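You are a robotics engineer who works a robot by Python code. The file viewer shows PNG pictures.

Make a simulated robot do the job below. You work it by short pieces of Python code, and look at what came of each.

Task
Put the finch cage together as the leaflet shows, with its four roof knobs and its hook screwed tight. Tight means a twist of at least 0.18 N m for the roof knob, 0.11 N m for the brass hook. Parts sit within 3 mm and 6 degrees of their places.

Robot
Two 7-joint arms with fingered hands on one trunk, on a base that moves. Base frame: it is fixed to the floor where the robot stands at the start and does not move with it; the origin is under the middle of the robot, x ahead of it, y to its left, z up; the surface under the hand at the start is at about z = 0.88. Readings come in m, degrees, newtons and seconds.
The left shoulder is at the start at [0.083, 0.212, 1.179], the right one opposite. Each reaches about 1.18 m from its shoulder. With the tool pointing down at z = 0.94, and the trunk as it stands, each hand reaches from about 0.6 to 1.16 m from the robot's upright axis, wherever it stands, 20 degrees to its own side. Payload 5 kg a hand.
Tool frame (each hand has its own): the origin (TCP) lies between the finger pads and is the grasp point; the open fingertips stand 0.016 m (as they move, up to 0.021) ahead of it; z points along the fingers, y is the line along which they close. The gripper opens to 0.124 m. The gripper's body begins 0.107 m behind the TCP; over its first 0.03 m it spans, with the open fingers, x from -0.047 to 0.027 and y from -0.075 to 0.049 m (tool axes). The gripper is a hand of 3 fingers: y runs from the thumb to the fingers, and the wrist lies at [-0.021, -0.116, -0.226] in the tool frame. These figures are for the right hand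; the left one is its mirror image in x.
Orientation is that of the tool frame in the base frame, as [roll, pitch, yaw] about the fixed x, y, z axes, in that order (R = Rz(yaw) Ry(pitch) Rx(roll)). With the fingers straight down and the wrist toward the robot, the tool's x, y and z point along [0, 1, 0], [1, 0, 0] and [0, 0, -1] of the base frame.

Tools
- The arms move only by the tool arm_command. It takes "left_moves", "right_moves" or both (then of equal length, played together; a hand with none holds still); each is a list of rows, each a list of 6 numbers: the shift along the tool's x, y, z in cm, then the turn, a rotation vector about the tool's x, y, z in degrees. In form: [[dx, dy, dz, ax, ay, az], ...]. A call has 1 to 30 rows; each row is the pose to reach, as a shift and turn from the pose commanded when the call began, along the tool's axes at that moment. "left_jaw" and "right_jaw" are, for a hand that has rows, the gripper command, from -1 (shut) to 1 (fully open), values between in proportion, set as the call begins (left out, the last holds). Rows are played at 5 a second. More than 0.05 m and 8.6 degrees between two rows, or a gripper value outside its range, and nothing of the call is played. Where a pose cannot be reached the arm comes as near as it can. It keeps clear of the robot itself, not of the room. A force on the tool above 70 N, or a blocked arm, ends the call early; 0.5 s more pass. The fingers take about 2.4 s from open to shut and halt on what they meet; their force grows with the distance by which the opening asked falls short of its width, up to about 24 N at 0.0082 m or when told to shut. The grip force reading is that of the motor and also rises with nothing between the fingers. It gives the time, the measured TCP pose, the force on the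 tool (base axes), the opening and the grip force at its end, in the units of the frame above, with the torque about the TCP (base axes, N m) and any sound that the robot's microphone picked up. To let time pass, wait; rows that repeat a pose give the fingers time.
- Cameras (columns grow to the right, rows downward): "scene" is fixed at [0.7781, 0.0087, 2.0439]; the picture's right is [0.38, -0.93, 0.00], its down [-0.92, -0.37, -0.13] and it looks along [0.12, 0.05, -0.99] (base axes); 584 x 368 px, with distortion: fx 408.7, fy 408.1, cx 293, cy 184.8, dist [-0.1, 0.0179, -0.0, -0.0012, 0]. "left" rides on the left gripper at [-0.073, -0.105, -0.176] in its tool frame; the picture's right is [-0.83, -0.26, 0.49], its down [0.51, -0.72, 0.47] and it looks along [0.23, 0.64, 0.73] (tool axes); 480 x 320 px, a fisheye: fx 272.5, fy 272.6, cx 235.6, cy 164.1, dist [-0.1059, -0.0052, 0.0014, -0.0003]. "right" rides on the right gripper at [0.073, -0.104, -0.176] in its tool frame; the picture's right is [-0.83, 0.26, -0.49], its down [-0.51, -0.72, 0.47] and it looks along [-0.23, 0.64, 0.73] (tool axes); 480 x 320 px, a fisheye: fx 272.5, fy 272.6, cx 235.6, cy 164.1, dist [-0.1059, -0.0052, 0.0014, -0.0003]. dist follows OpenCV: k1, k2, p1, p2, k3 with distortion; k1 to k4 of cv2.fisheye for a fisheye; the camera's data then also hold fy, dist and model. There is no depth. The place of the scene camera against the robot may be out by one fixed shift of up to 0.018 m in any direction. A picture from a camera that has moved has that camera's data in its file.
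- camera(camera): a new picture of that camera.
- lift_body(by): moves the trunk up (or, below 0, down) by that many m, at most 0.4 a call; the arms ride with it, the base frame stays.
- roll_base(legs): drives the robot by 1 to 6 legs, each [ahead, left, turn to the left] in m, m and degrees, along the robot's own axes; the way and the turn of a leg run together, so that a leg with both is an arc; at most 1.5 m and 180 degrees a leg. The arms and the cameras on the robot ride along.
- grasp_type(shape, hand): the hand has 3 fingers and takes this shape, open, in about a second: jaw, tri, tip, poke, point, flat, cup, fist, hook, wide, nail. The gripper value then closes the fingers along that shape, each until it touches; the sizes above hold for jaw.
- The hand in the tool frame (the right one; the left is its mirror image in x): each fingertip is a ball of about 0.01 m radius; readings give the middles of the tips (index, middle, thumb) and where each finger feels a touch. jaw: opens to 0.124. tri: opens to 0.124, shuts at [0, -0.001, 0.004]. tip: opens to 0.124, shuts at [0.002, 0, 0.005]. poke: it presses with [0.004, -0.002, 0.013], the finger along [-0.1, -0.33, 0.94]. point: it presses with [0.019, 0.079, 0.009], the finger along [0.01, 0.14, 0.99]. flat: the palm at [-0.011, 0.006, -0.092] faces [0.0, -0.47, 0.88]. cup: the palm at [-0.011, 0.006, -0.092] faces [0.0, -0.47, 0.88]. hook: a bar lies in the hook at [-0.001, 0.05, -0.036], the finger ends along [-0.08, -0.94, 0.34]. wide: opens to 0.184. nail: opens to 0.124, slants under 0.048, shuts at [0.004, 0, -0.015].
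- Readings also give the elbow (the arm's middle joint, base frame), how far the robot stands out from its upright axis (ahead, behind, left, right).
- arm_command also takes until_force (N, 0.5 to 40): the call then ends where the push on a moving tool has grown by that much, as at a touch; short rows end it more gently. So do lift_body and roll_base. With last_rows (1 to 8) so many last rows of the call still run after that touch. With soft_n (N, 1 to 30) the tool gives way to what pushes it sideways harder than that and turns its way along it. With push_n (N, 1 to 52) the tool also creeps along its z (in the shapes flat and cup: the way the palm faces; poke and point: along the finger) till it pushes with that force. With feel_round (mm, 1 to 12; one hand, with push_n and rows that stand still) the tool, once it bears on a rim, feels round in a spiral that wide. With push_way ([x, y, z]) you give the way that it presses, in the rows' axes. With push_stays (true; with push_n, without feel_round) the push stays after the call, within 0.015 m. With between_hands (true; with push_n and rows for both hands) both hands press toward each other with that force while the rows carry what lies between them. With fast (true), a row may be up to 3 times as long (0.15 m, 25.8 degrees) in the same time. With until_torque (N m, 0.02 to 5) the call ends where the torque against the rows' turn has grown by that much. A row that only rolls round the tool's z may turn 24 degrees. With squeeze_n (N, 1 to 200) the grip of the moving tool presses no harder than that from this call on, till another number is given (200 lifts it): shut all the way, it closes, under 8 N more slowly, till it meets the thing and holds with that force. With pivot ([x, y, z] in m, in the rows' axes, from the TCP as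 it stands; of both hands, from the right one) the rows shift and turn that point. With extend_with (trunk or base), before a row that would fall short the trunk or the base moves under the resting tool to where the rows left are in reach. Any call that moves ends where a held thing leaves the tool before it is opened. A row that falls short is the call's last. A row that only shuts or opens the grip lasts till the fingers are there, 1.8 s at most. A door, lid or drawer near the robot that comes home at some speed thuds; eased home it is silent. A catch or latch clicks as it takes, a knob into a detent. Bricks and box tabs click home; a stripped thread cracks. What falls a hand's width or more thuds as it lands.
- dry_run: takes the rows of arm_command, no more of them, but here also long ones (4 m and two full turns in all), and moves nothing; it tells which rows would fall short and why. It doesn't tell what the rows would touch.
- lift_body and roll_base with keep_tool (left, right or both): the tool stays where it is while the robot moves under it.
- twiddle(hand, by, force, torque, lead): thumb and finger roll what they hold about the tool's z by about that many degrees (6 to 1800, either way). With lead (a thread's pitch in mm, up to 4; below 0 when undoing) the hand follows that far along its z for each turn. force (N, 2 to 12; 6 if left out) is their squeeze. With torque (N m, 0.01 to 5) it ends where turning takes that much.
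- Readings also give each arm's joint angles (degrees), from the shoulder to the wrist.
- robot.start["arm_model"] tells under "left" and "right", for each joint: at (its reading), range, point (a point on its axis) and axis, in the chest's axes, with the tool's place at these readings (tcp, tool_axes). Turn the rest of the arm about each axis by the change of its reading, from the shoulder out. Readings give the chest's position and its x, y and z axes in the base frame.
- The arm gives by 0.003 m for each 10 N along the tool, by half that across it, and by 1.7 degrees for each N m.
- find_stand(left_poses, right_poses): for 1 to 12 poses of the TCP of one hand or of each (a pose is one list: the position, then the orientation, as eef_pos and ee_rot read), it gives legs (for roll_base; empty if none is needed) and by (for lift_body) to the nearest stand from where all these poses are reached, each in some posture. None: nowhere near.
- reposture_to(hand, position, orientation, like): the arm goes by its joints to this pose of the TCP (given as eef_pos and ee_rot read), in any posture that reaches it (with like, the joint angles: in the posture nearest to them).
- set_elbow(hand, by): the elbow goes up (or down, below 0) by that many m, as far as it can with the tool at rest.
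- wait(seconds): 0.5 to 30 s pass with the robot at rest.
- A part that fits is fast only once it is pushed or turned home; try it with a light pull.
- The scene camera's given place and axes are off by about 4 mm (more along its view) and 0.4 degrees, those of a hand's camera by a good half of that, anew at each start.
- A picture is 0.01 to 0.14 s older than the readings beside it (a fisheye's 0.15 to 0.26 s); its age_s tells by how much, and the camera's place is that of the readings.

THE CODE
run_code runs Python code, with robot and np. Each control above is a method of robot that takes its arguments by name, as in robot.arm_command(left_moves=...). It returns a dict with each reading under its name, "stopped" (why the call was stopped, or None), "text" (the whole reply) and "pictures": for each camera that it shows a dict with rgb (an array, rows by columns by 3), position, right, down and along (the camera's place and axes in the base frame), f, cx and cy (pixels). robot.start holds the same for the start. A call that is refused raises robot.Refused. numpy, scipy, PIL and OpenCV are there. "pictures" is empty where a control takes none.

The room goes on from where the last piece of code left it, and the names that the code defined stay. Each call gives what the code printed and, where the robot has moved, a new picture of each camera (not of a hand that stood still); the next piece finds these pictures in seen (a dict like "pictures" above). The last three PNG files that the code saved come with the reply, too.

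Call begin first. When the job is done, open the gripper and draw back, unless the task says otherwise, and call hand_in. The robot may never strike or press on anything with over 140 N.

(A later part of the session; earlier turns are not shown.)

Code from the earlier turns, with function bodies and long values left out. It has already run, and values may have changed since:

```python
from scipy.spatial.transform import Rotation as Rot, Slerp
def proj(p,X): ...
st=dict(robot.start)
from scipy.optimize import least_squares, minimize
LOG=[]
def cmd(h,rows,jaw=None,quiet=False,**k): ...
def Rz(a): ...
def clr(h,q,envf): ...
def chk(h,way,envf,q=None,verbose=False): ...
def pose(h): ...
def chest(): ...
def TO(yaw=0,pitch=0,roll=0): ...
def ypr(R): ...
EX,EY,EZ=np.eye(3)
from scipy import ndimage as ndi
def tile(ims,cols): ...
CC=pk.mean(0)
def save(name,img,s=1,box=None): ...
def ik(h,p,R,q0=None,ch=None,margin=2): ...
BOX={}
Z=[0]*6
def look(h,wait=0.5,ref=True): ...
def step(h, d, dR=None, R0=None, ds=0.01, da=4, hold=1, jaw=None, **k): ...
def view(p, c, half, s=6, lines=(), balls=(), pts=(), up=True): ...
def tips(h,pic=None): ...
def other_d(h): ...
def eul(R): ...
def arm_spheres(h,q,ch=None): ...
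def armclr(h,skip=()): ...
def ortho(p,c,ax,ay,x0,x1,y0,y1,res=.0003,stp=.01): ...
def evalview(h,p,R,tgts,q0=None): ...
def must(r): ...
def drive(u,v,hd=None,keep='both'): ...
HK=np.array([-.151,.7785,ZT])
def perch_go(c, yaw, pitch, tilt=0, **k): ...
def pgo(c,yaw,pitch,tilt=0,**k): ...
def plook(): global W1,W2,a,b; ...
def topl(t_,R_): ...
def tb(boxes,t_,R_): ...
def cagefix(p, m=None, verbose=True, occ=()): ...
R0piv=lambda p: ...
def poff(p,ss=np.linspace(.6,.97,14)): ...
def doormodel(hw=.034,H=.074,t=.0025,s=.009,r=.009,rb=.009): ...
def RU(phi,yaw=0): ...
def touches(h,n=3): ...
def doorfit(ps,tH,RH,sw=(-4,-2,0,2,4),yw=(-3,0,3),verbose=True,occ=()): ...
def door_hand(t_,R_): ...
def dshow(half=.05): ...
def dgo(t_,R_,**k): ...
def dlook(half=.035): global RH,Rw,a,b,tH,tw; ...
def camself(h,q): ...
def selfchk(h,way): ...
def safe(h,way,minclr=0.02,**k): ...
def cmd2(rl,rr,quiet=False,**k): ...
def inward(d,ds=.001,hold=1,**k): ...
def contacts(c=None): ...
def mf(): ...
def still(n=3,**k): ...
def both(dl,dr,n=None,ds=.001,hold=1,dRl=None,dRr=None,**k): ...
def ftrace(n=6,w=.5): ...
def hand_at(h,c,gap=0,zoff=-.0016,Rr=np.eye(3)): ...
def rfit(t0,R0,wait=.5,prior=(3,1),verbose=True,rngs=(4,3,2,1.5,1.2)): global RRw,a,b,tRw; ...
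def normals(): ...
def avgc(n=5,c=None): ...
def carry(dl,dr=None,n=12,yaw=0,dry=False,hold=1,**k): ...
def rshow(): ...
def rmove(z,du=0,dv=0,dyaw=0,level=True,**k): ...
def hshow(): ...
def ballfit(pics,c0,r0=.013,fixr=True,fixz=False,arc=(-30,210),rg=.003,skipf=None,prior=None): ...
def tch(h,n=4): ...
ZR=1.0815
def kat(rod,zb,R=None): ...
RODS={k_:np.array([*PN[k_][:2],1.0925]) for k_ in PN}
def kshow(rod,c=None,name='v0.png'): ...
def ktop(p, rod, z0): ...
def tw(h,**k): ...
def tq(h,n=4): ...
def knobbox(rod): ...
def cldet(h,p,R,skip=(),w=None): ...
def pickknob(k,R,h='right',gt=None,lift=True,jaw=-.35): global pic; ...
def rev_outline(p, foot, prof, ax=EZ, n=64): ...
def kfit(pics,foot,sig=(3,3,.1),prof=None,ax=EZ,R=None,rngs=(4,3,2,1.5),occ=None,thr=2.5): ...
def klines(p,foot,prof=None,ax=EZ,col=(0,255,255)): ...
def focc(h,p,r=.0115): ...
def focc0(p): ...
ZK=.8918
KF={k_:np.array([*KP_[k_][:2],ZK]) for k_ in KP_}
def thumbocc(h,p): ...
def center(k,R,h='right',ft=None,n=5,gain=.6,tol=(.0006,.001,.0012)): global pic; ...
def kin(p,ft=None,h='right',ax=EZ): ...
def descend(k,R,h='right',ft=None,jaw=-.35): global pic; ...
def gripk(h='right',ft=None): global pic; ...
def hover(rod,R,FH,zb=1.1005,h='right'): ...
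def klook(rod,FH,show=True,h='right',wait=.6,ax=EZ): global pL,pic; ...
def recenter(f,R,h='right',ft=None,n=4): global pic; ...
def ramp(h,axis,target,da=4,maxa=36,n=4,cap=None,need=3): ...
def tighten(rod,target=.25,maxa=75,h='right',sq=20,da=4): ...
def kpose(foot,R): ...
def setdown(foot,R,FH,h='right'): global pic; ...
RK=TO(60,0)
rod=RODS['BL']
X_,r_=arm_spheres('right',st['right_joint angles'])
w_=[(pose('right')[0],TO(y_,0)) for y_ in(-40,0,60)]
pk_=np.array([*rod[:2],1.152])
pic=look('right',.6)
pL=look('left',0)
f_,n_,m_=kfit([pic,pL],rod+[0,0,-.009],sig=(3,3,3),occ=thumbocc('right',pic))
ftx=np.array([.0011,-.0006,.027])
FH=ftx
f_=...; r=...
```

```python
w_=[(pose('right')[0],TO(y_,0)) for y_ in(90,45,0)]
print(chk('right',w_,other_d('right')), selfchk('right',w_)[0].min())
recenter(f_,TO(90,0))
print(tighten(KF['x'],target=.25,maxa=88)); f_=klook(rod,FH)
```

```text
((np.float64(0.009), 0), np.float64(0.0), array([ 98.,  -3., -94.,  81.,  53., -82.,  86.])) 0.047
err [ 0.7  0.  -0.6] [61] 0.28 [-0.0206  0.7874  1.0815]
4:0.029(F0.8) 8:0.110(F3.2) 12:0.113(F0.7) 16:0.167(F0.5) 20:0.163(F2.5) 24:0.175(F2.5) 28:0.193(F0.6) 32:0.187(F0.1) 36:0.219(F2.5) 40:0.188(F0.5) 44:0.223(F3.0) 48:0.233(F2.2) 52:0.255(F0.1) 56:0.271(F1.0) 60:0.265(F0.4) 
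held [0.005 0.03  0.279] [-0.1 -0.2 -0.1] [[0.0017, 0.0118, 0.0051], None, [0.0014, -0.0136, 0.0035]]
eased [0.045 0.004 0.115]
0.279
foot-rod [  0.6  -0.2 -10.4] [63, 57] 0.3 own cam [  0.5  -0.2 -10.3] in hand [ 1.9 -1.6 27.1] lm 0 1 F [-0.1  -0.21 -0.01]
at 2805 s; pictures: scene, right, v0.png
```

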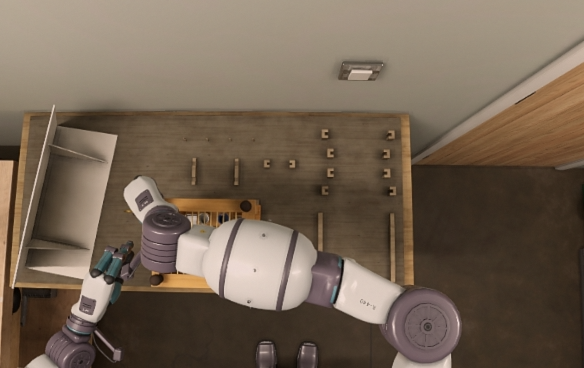

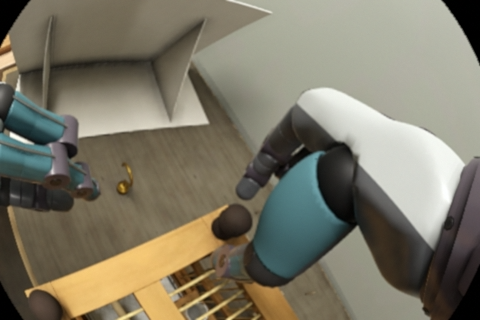

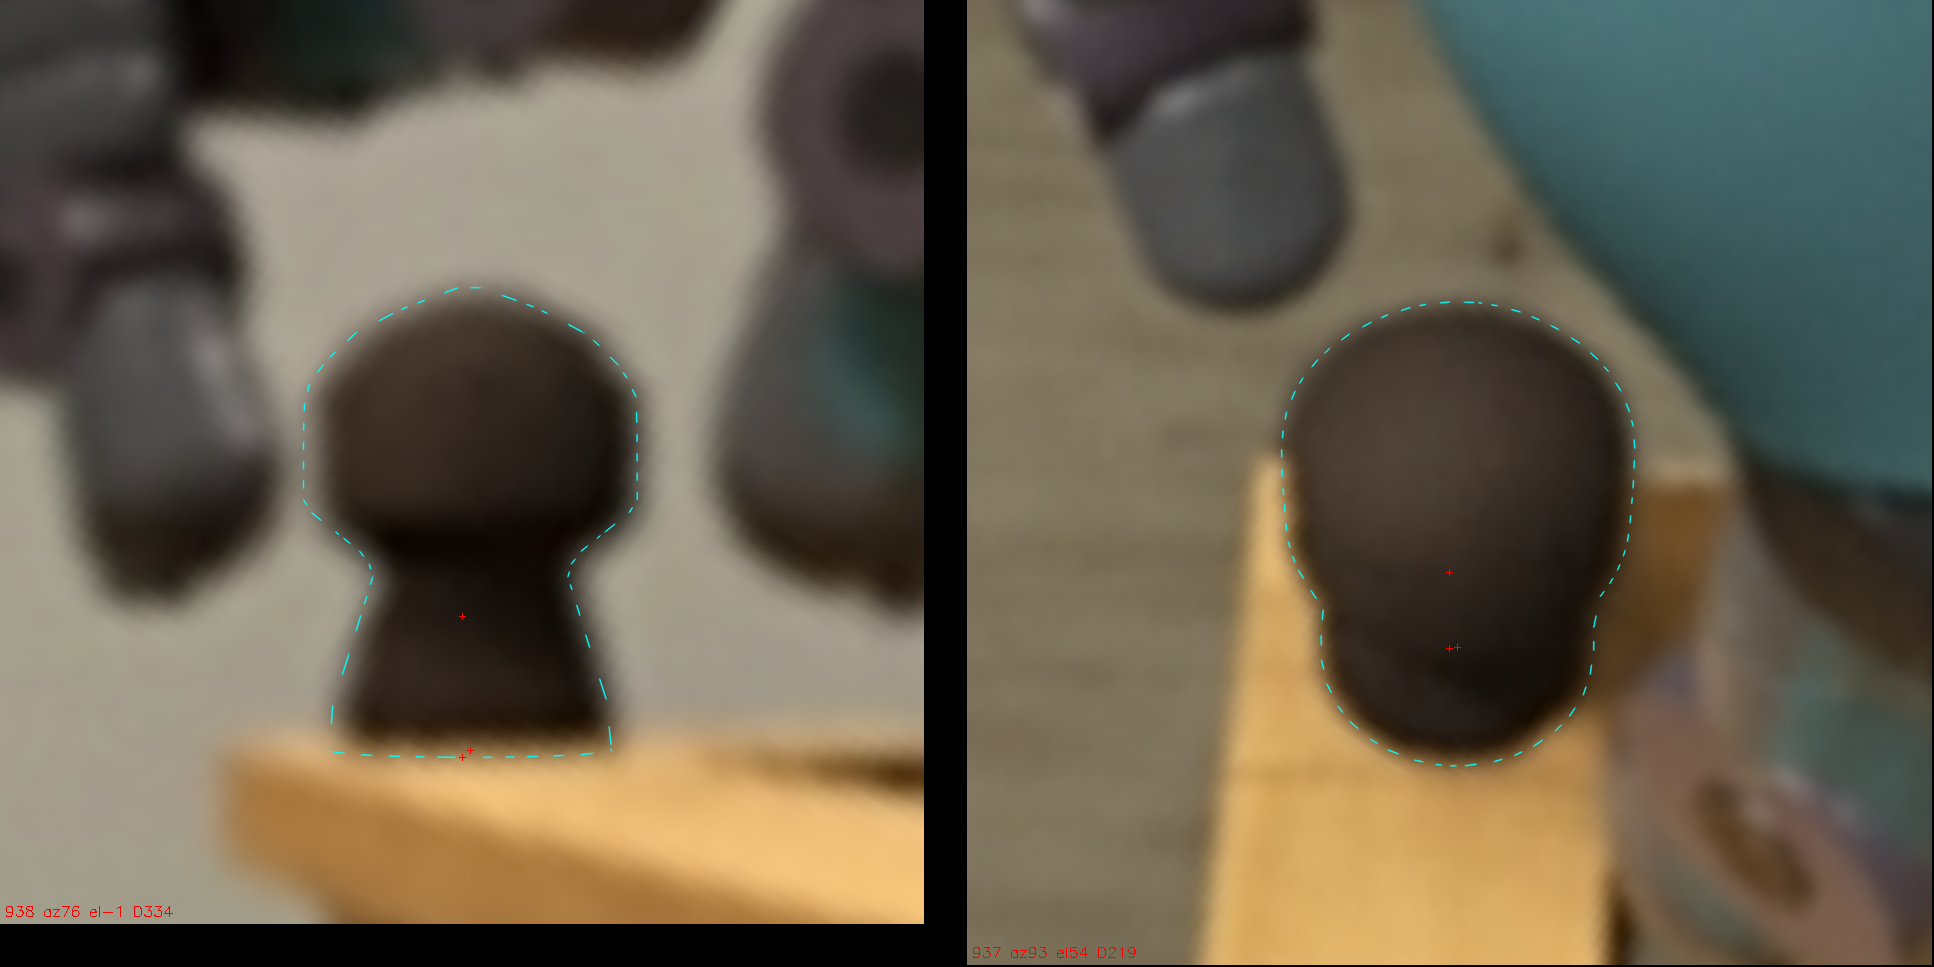

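```python
must(step('right',[0,0,.06],ds=.015,quiet=True)); BOX['knBL']=knobbox(RODS['BL'])
must(safe('right',[([.10,.77,1.2],TO(45,0)),([.30,.72,1.2],TO(45,0))],minclr=.015))
hk=np.array([-.151,.7785,.925]); print(HK)
for p_,R_ in [((-.17,.72,1.0),TO(0,50)),((-.2,.74,.99),TO(0,35)),((-.19,.76,1.0),TO(-20,35)),((-.17,.70,.96),TO(0,45)),((-.15,.74,1.02),TO(20,20)),((-.15,.7785,1.02),TO(0,0)),((-.2,.78,.97),TO(0,20))]:
    evalview('left',p_,R_,[hk])
```

```text
t=2810.3 stop=None r p=[0.3    0.7195 1.2007] ypr=[45.18 -0.    0.  ] F=[ 0.1 -0.1  0.4] T=[-0.01  0.01 -0.03] w=0.0466 g=0.0 
   clr plan (np.float64(0.041), 0) now (np.float64(0.108), 0) q [99.3, 43.5, -84.1, 114.4, 77.1, -62.0, 27.4]
[-0.151   0.7785  0.8925]
left [-0.17  0.72  1.  ] [-0. 50.  0.] [  67.   84. -101.  118.  -54.  -52.  134.] e0 clr 0.046@0 px[298. 254.] az102 el22 d0.287
left [-0.2   0.74  0.99] [-0. 35.  0.] [ 71.  86. -97. 115. -30. -35. 117.] e0 clr 0.032@0 px[314. 225.] az96 el33 d0.270
left [-0.19  0.76  1.  ] [-20.  35.   0.] [ 73.  86. -95. 106. -78. -12. 158.] e0 clr -0.0@10 px[303. 244.] az81 el36 d0.272
left [-0.17  0.7   0.96] [-0. 45.  0.] [  65.   84. -103.  118.  -52.  -51.  133.] e0 clr 0.039@2 px[277. 211.] az101 el17 d0.294
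left [-0.15  0.74  1.02] [20. 20. -0.] [ 78.  78. -92. 123.  13. -64.  93.] e0 clr 0.016@11 px[288. 241.] az127 el48 d0.303
left [-0.15   0.778  1.02 ] [-0.  0.  0.] [ 86.  75. -91. 107.  56. -50.  47.] e0 clr 0.04@0 px[276. 247.] az126 el65 d0.299
left [-0.2   0.78  0.97] [-0. 20.  0.] [ 81.  80. -99. 108.  12. -30.  82.] e0 clr 0.019@0 px[310. 224.] az99 el48 d0.235
at 2810 s; pictures: scene, right
```

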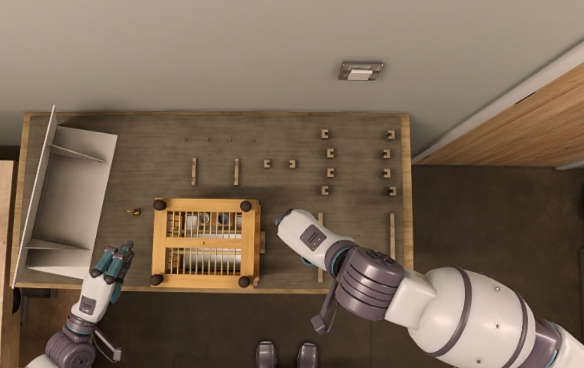

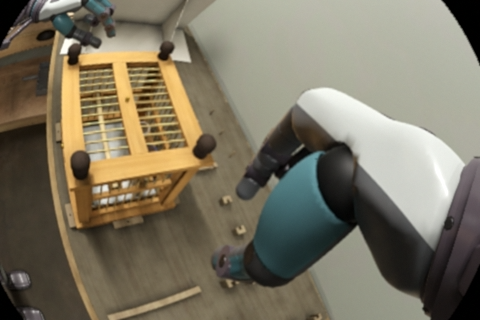

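```python
vs=[]
for p_,R_ in [((-.17,.70,.965),TO(0,45)),((-.19,.76,.975),TO(0,28)),((-.15,.7785,1.01),TO(0,0))]:
    way=[(np.array(p_)+[0,0,.04],R_),(p_,R_)]
    if len(vs)==2: way=[((-.18,.77,1.03),TO(0,15))]+way
    r=safe('left',way,minclr=.012,quiet=True)
    if r is None: break
    vs.append(look('left',.7)); print(st['left_joint angles'])
save('v0.png',tile([view(p,hk,(.035,.048),10*np.linalg.norm(p['position']-hk)/.27,pts=[HK]) for p in vs],3))
save('v1.png',ortho(vs[0],[0,HK[1],0],EX,-EZ,-.185,-.115,-.98,-.88,res=.0001,stp=.005))
```

```text
[63.4, 84.5, -100.1, 117.8, -52.2, -49.9, 132.4]
NOT SAFE (np.float64(0.011), 0) 0.0 [ 73.  83. -96. 112. -11. -32. 101.]
at 2813 s; pictures: scene, left, v0.png, v1.png
```

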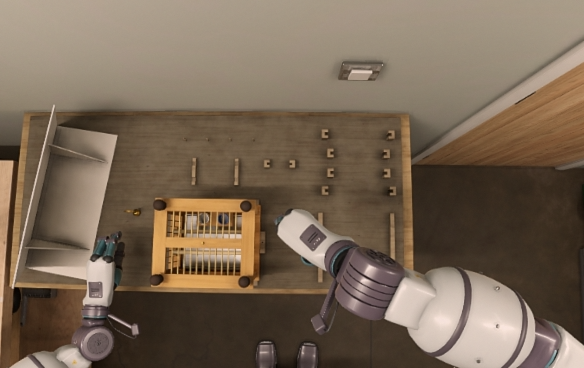

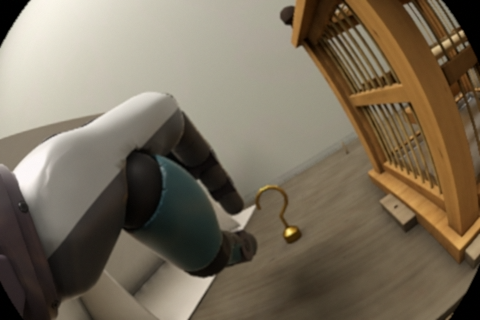

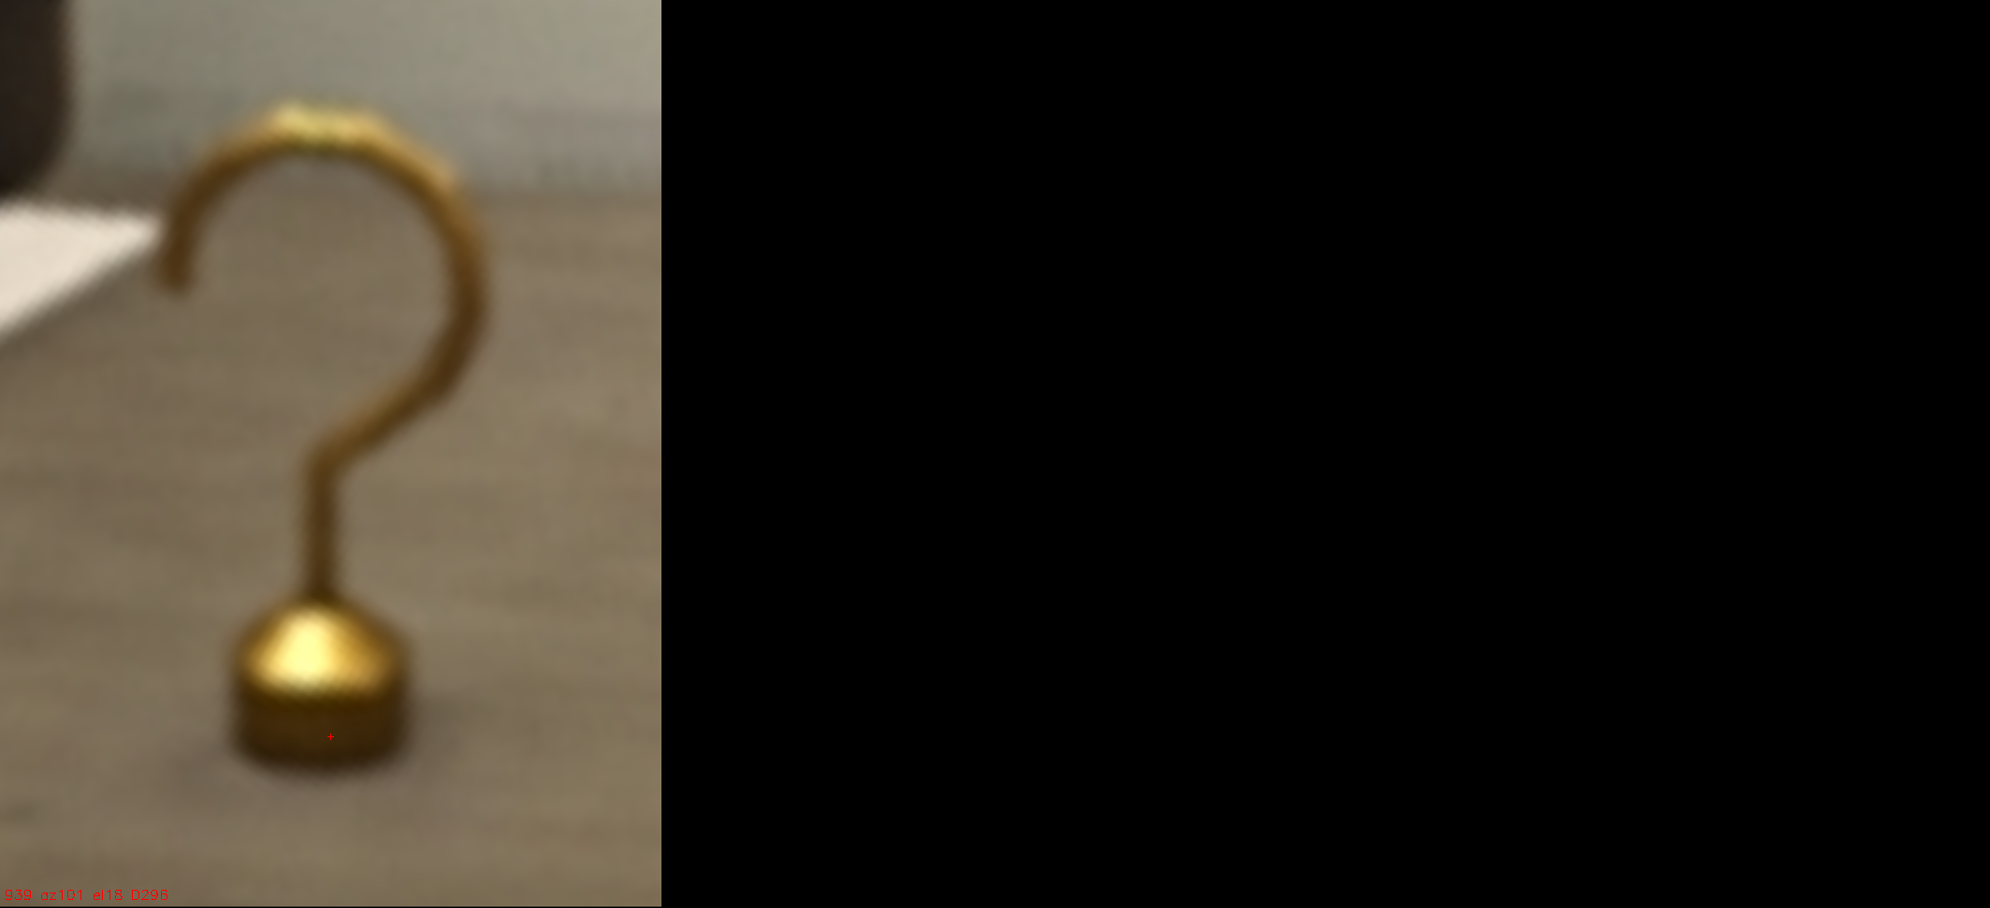

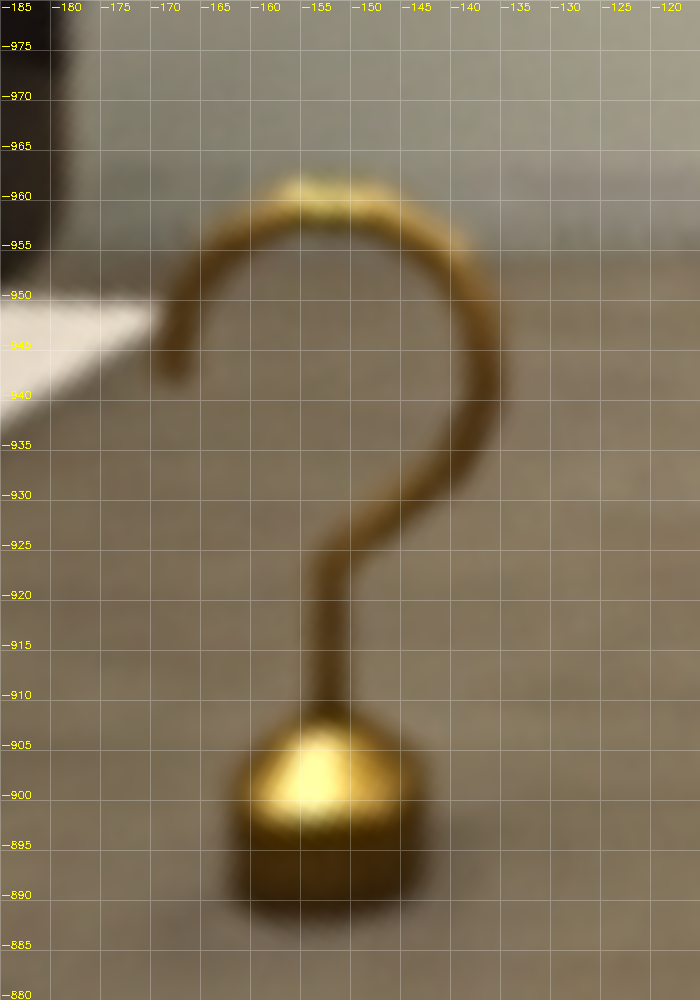

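```python
must(safe('left',[((-.17,.72,1.02),TO(0,40))],minclr=.012))
drive(.22,-.04)
must(safe('left',[((-.16,.76,1.03),TO(0,15)),((-.152,.7785,1.01),TO(0,0))],minclr=.012))
vs.append(look('left',.7))
HPROF=np.array([(0,10),(5,10),(9.5,10),(11,9),(14,6),(17,2.2)])/1000
def hookline(n=1):
    a_=np.radians(np.arange(180,-41,-10/n)); ring=np.c_[.016*np.cos(a_),0*a_,.0515+.016*np.sin(a_)]
    return np.r_[ring,np.linspace(ring[-1],[0,0,.0325],6*n)[1:],np.linspace([0,0,.0325],[0,0,.018],6*n)[1:]]
def hlines(p,foot,R):
    X=foot+hookline()@R.T; return [(X[i],X[i]*.5+X[i+1]*.5,(0,255,255)) for i in range(len(X)-1)]+klines(p,foot,HPROF,R[:,2])
def brass(p):
    I=p['rgb'].astype(float); return (I[...,0]-I[...,2])/(I.sum(2)+30)
def hkfit(pics,foot,R,free=(1,1,0,0,0,1),img=brass,sg=(1.5,.8)):
    X0=hookline(2); fm=np.array(free,float); x=np.zeros(6)
    for s_ in sg:
        Bs=[ndi.gaussian_filter(img(p),s_)-ndi.gaussian_filter(img(p),s_*3) for p in pics]; B2=[ndi.gaussian_filter(img(p),s_*.7) for p in pics]
        def pz(x): return foot+x[:3]*fm[:3]/1000,Rot.from_rotvec(np.radians(x[3:]*fm[3:]*[1,1,3])).as_matrix()@R
        f_,R_=pz(x); OL=[rev_outline(p,f_,HPROF,R_[:,2],n=40) for p in pics]; OL=[(N,(X-f_)@R_) for U,N,X in OL]
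        def cost(x):
            f_,R_=pz(x); c=0
            for p,B,Bb,(N,Xl) in zip(pics,Bs,B2,OL):
                g=proj(p,f_+X0@R_.T); c-=ndi.map_coordinates(B,[g[:,1],g[:,0]],order=3,mode='nearest').sum()*s_
                g=proj(p,f_+Xl@R_.T); a_,b_=g-N*s_*.8,g+N*s_*.8; c-=(ndi.map_coordinates(Bb,[a_[:,1],a_[:,0]],order=1,mode='nearest')-ndi.map_coordinates(Bb,[b_[:,1],b_[:,0]],order=1,mode='nearest')).sum()*.7
            return c+1e-3*(x@x)
        x=minimize(cost,x,method='Powell',options=dict(xtol=.02,ftol=1e-4,maxiter=8)).x
    return pz(x)
fH,RHk=hkfit(vs,np.array([-.152,.7785,ZK]),np.eye(3),free=(1,1,1,0,0,1)); print(fH,eul(RHk),[p['nlm'] for p in vs])
print([ (lambda o:(o[0],eul(o[1])))(hkfit([p],np.array([*fH[:2],ZK]),RHk)) for p in vs])
save('v0.png',tile([view(p,hk,(.035,.048),10*np.linalg.norm(p['position']-hk)/.27,hlines(p,fH,RHk)) for p in vs],len(vs)))
```

```text
t=2813.6 stop=None l p=[-0.1706  0.7189  1.0198] ypr=[ 0.16 40.1  -0.13] F=[-0.8  0.5 -0.5] T=[-0.02 -0.02 -0.01] w=0.0183 g=0.0 
   clr plan (np.float64(0.045), 0) now (np.float64(0.06), 0) q [68.2, 87.7, -94.9, 121.6, -34.9, -41.4, 119.1]
drive None [ 0.2208 -0.0377  1.3751] 88.4 [74.9, 72.8, -94.3, 108.7, -23.4, -40.4, 110.5] [97.8, 39.5, -82.3, 93.6, 85.0, -60.5, 8.0] (np.float64(0.077), 11) (np.float64(0.119), 3)
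t=2819.3 stop=None l p=[-0.1535  0.7798  1.0099] ypr=[ 0.08  0.   -0.  ] F=[0.3 0.2 0. ] T=[-0.    0.02 -0.02] w=0.0183 g=0.1 
   clr plan (np.float64(0.03), 0) now (np.float64(0.03), 0) q [100.4, 57.3, -109.6, 87.8, 64.0, -43.0, 47.5]
[-0.1527  0.7813  0.891 ] [-5.08  0.    0.  ] [1, 1]
[(array([-0.1523,  0.7795,  0.8918]), array([-8.33,  0.  ,  0.  ])), (array([-0.1522,  0.7809,  0.8918]), array([-5.08,  0.  ,  0.  ]))]
at 2820 s; pictures: scene, left, v0.png
```

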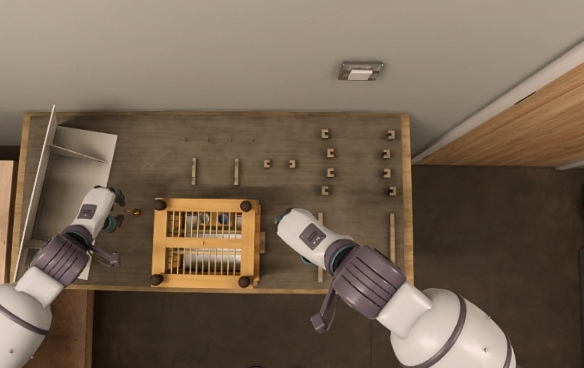

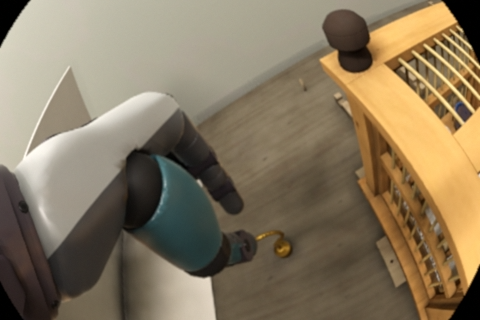

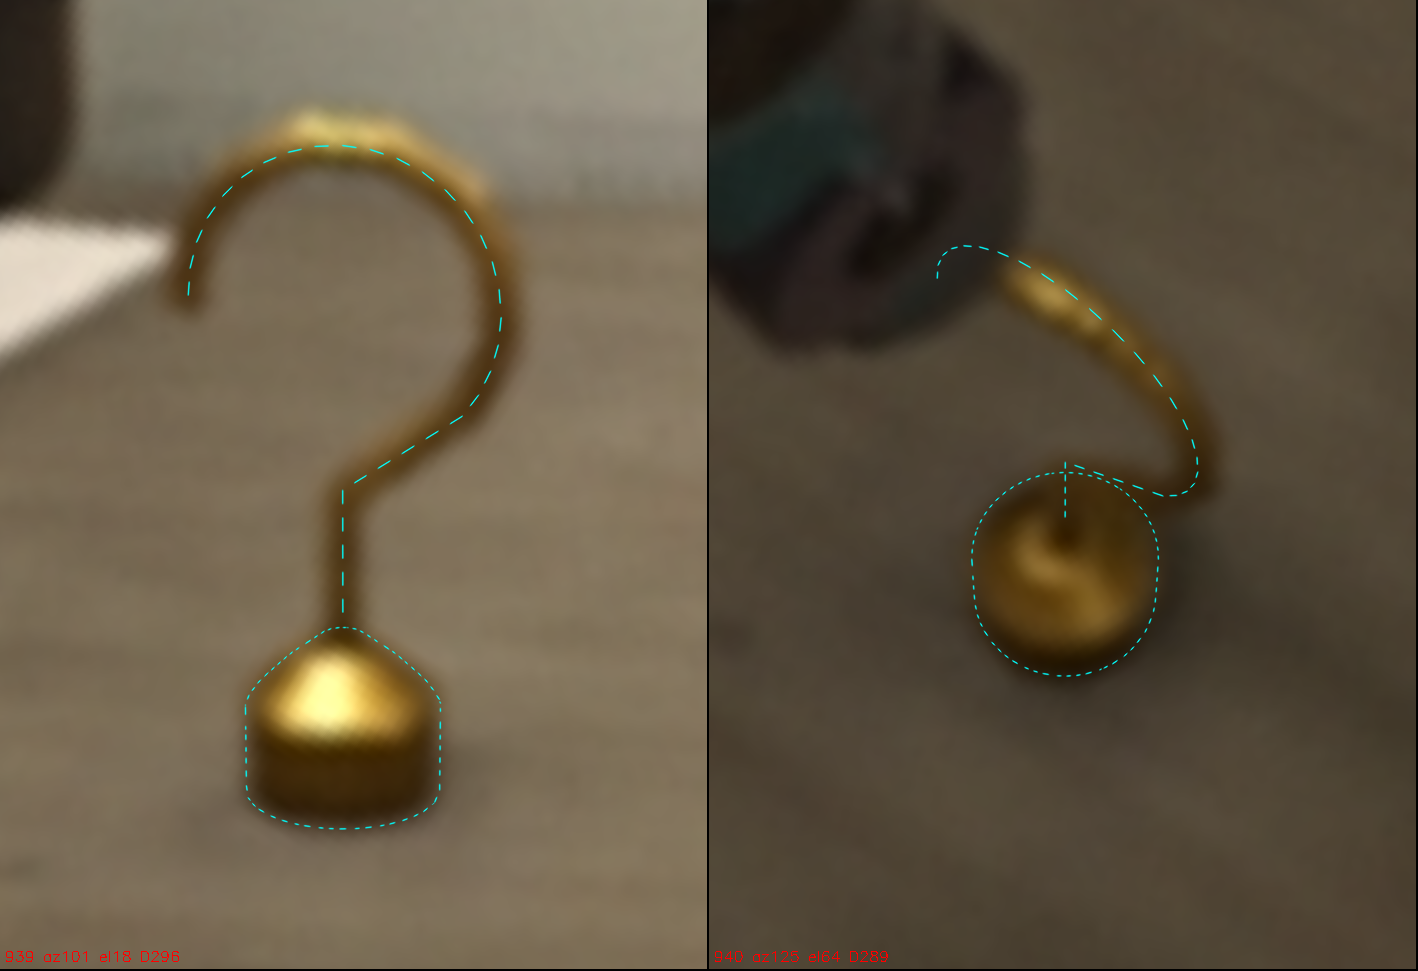

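```python
HT=.068; fH=np.array([-.1524,.7808,.8913]); RHk=Rz(-3); RL=TO(-3,0); WT=np.array([-.001,-.0005,.0028])
pg=fH+[0,0,HT]-RL@WT
must(step('left',pg+[0,0,.025]-pose('left')[0],RL@pose('left')[1].T,ds=.008,jaw=-.55,quiet=True))
pic=look('left',.6)
must(step('left',pg-pic['p'],RL@pic['R'].T,pic['R'],ds=.005,until_force=3,quiet=True))
def hlook(f0,R0,free=(1,1,0,0,0,1),wait=.6,show=True):
    global pic
    pic=look('left',wait); f_,R_=hkfit([pic],f0,R0,free=free); top=f_+R_[:,2]*HT
    print('foot',f_,eul(R_),'top in tool',(pic['R'].T@(top-pic['p'])*1000).round(1),st['left_fingertips'],st['left_gripper_width'])
    if show: save('v0.png',tile([view(pic,f_+[0,0,.045],.04,8,L_,balls=b_) for L_,b_ in((hlines(pic,f_,R_),[(t[0],.008) for t in tips('left',pic)[::2]]),((),()))],2))
    return f_,R_
f_,R_=hlook(fH,RHk)
```

```text
foot [-0.1524  0.7803  0.8913] [-1.58  0.    0.  ] top in tool [ 0.  -1.1  2.4] [[-0.0017, 0.0238, 0.0052], [0.0129, -0.004, -0.0569], [0.0002, -0.0244, 0.0047]] 0.0285
at 2824 s; pictures: scene, left, v0.png
```

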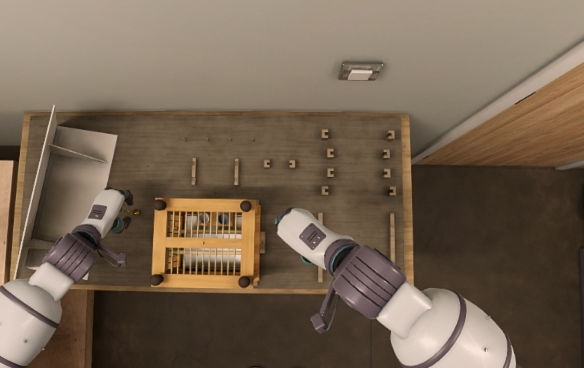

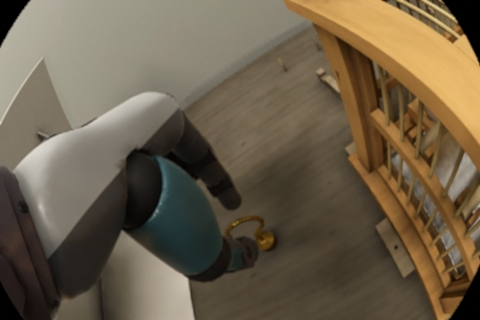

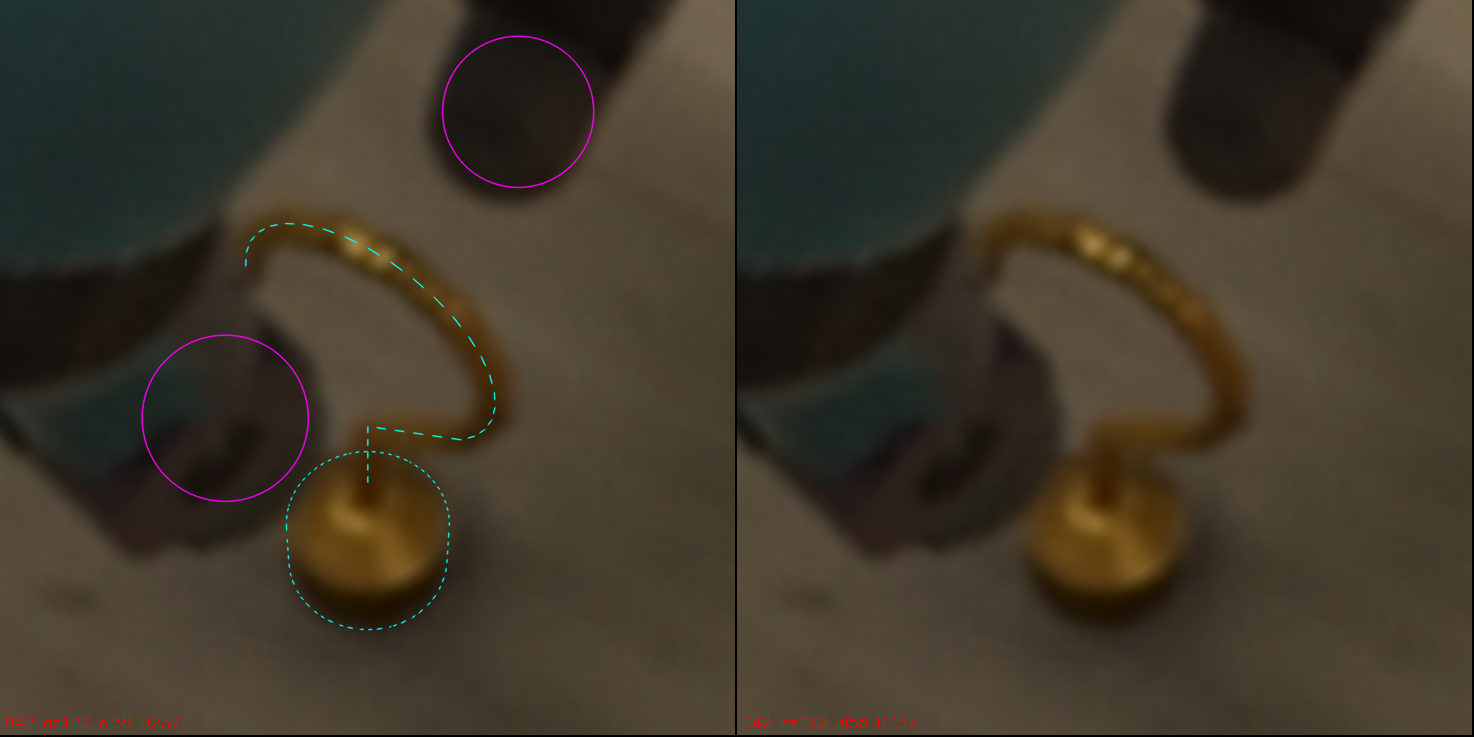

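```python
cmd('left',[Z]*3,jaw=-.8,squeeze_n=4,quiet=True); print(st['left_fingertips'],st['left_gripper_width'])
cmd('left',[Z]*3,jaw=-.93,quiet=True); print(st['left_fingertips'],st['left_gripper_width'],st.get('left_touch') if 'left_touch' in LOG[-1] else None)
cmd('left',[Z]*3,jaw=-1); print(st['left_fingertips'],st['left_gripper_width'])
tch('left',2)
f_,R_=hlook(f_,R_,free=(1,1,1,0,0,1))
```

```text
[[-0.0007, 0.0159, 0.0052], [0.0122, -0.0056, -0.0577], [-0.0004, -0.0163, 0.0042]] 0.0119
[[-0.0032, 0.0101, 0.0057], [0.0132, -0.0045, -0.0657], [0.0002, -0.0109, 0.0025]] 0.0063 [[-0.0023, 0.0025, 0.0029], None, [-0.0011, -0.0011, 0.0022]]
t=2828.5 stop=None l p=[-0.1524  0.7793  0.9625] ypr=[-3.12  0.    0.1 ] F=[ 0.  -0.5  0. ] T=[0.04 0.01 0.  ] w=0.0063 g=3.8 left_mean force: [0.33, -0.17, 0.09] | left_touch: [[-0.0021, 0.0014, 0.0032], -, [-0.0009, -0.0017, 0.0034]] | right_mean force: [-0.05, 0.15, -0.2]
[[-0.0032, 0.0101, 0.0057], [0.0133, -0.003, -0.0659], [0.0002, -0.0109, 0.0025]] 0.0063
t 2829.1 touch [[-2.0, 1.5, 3.2], [-1.2, -2.3, 2.9]] tips [[-3.2, 10.1, 5.7], [0.2, -10.9, 2.5]] w 0.0063 g 4.0
foot [-0.1546  0.7836  0.8852] [-7.35  0.    0.  ] top in tool [2.4 2.1 8.5] [[-0.0032, 0.0101, 0.0057], [0.0133, -0.003, -0.0659], [0.0002, -0.0109, 0.0025]] 0.0063
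at 2830 s; pictures: scene, left, v0.png
```

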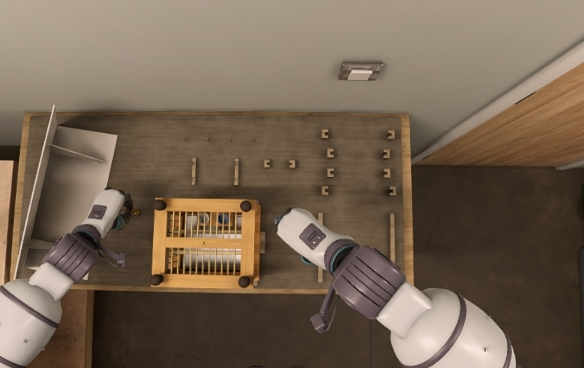

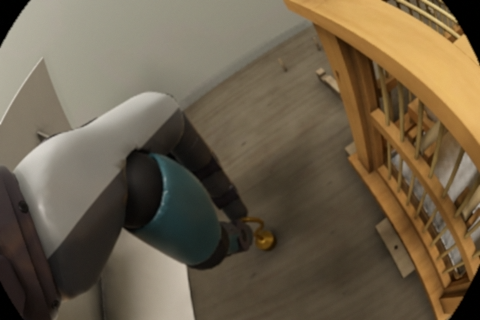

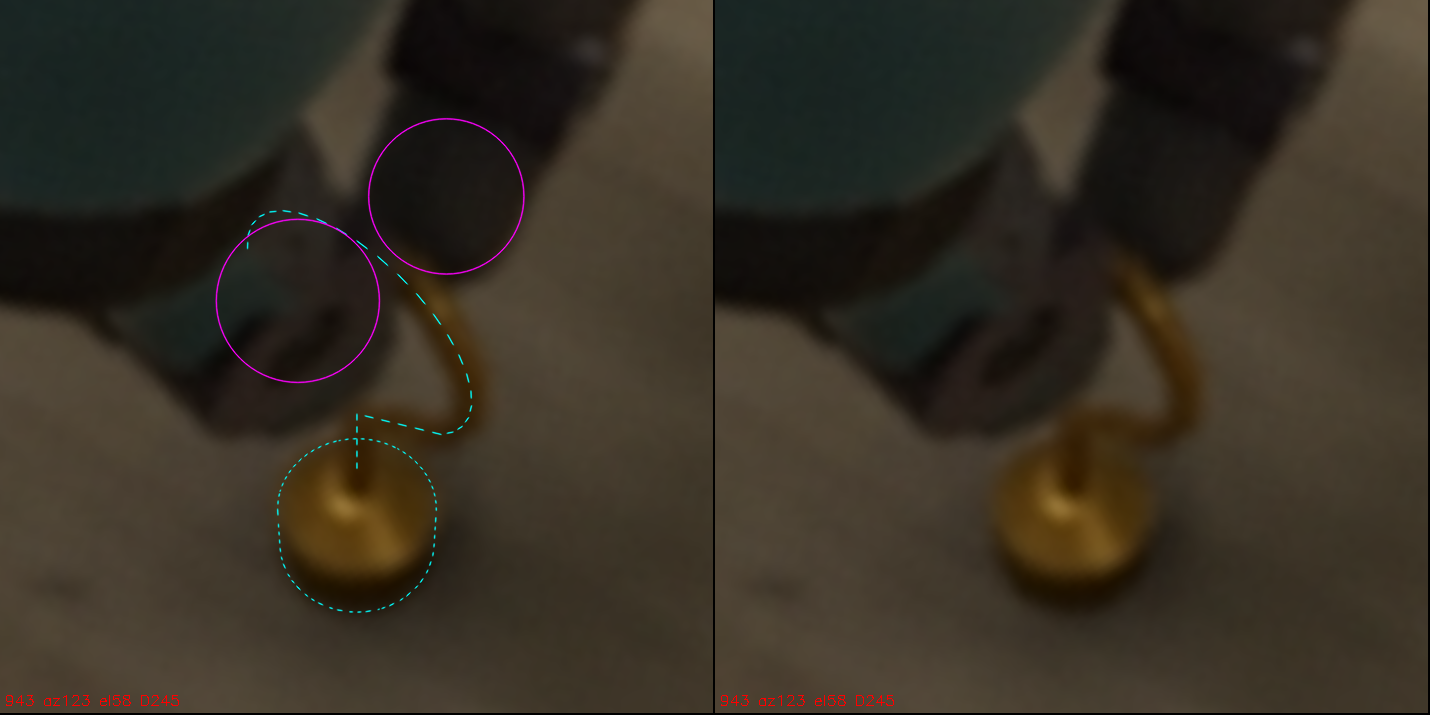

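```python
step('left',[0,0,.004],ds=.002,quiet=True)
ims=[]
for i in range(4):
    tch('left',3); pic=look('left',.5 if i==0 else 3)
    f_,R_=hkfit([pic],pic['p']+pic['R']@[-.001,-.0005,.003]-[0,0,HT],Rz(-7)); print((pic['R'].T@(f_-pic['p'])*1000).round(1),eul(R_))
    ims.append(view(pic,pic['p']+[0,0,-.03],.035,7,hlines(pic,f_,R_)))
save('v0.png',tile(ims,4))
```

```text
t 2831.6 touch [[-1.9, 1.9, 3.1], [-1.0, -1.8, 3.4]] tips [[-3.2, 10.1, 5.7], [0.2, -10.9, 2.5]] w 0.0063 g 4.4
[ 0.2 -0.8 71. ] [-9.18  0.    0.  ]
t 2833.7 touch [[-2.1, 2.3, 2.9], [-1.3, -2.1, 2.8]] tips [[-3.2, 10.1, 5.7], [-0.4, -10.9, 2.8]] w 0.0058 g 4.3
[-0.1 -0.3 71. ] [-10.48   0.     0.  ]
t 2837.6 touch [[-2.2, 2.2, 2.9], [-1.1, -2.0, 3.3]] tips [[-3.2, 10.1, 5.7], [-1.5, -11.0, 3.3]] w 0.0058 g 4.3
[-0.1 -0.2 71. ] [-10.54   0.     0.  ]
t 2841.5 touch [[-2.2, 2.0, 3.6], [-1.1, -2.0, 2.9]] tips [[-3.2, 10.1, 5.7], [-1.5, -11.0, 3.3]] w 0.0058 g 4.6
[-0.1 -0.3 71. ] [-10.2   0.    0. ]
at 2845 s; pictures: scene, left, v0.png
```

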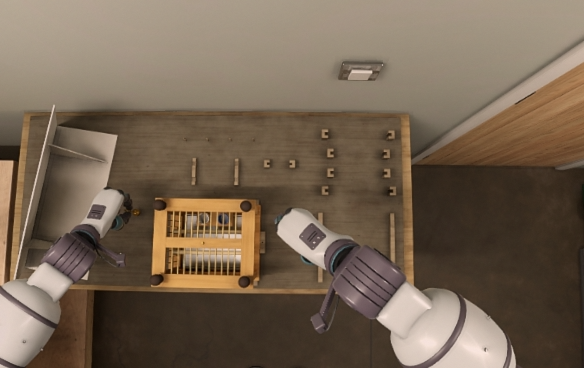

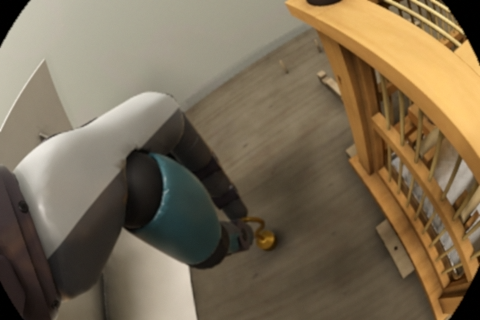

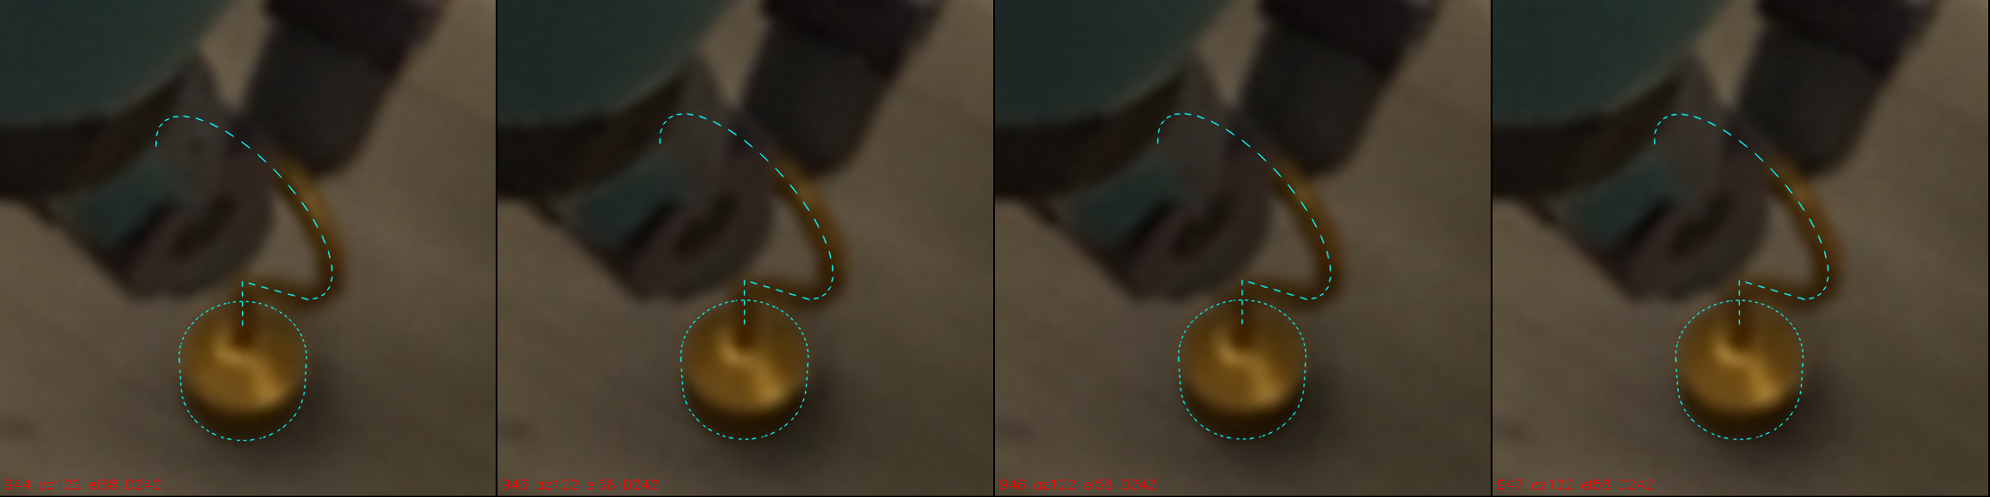

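```python
STUD=np.array([CC[0],CC[1],1.0915])
for p_,R_ in [((.275,.72,1.075),TO(10,50)),((.275,.70,1.08),TO(15,52)),((.28,.72,1.085),TO(20,52))]:
    evalview('right',p_,R_,[STUD,STUD+[0,0,.07]])
r=safe('right',[((.30,.68,1.16),TO(20,30)),((.28,.71,1.085),TO(15,52))],minclr=.02,jaw=-.7)
q=np.array(st['left_joint angles']); pS=STUD+[0,0,.065]
for y_ in(0,30,60,80,100,80,40,0,-30,-60,-80,-100,-120):
    q,ep,er=ik('left',pS,TO(y_,0),q); print(y_,q.round(),round(max(ep,er),1),clr('left',q,other_d('left')),round(camself('left',q),3))
pR=look('right',.6); save('v0.png',view(pR,STUD+[0,0,.02],.05,6,pts=[STUD,[*STUD[:2],ZR]]))
```

```text
right [0.275 0.72  1.075] [10. 50.  0.] [ 55.  40. -68. 113. -26. -54.  82.] e0 clr 0.064@0 px[61. 82.] az129 el3 d0.250 px[105.  18.] az129 el-13 d0.256
right [0.275 0.7   1.08 ] [15. 52. -0.] [ 50.  41. -63. 116. -28. -47.  80.] e0 clr 0.063@0 px[76. 97.] az129 el2 d0.280 px[114.  40.] az129 el-12 d0.286
right [0.28  0.72  1.085] [20. 52.  0.] [ 47.  41. -56. 112. -22. -37.  74.] e0 clr 0.068@0 px[69. 99.] az136 el3 d0.282 px[107.  41.] az136 el-11 d0.287
t=2847.5 stop=None r p=[0.2793 0.709  1.0851] ypr=[14.72 52.    0.32] F=[-0.3 -0.1  0. ] T=[0.03 0.01 0.01] w=0.0203 g=0.0 left_touch: [[-0.002, 0.002, 0.0032], -, [-0.0021, -0.0025, 0.0026]]
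   clr plan (np.float64(0.069), 0) now (np.float64(0.067), 0) q [57.7, 43.8, -71.7, 114.5, -28.2, -48.9, 87.7]
0 [ 110.   48. -104.  108.   61.  -67.   71.] 0.0 (np.float64(0.046), 0) 0.11
30 [ 110.   41. -104.  106.   60.  -86.   99.] 0.0 (np.float64(0.046), 0) 0.114
60 [ 109.   34. -103.   98.   67. -103.  124.] 0.0 (np.float64(0.046), 0) 0.107
80 [ 107.   30. -101.   91.   74. -112.  139.] 0.0 (np.float64(0.046), 0) 0.099
100 [ 111.   25. -108.   83.   88. -113.  155.] 0.0 (np.float64(0.046), 0) 0.091
80 [ 113.   28. -110.   91.   80. -106.  140.] 0.1 (np.float64(0.046), 0) 0.1
40 [ 116.   37. -112.  104.   65.  -88.  110.] 0.1 (np.float64(0.046), 0) 0.114
0 [ 116.   46. -112.  108.   63.  -63.   73.] 0.0 (np.float64(0.046), 0) 0.111
-30 [ 116.   50. -112.  104.   80.  -46.   32.] 0.0 (np.float64(0.046), 0) 0.093
-60 [ 110.   50. -105.   95.  109.  -48.  -19.] 0.0 (np.float64(0.046), 0) 0.064
-80 [105.  47. -99.  87. 121. -58. -47.] 0.1 (np.float64(0.046), 0) 0.036
-100 [103.  43. -96.  79. 127. -72. -68.] 0.0 (np.float64(0.046), 0) 0.0
-120 [101.  37. -94.  71. 130. -86. -86.] 0.0 (np.float64(0.046), 0) -0.024
at 2848 s; pictures: scene, right, v0.png
```

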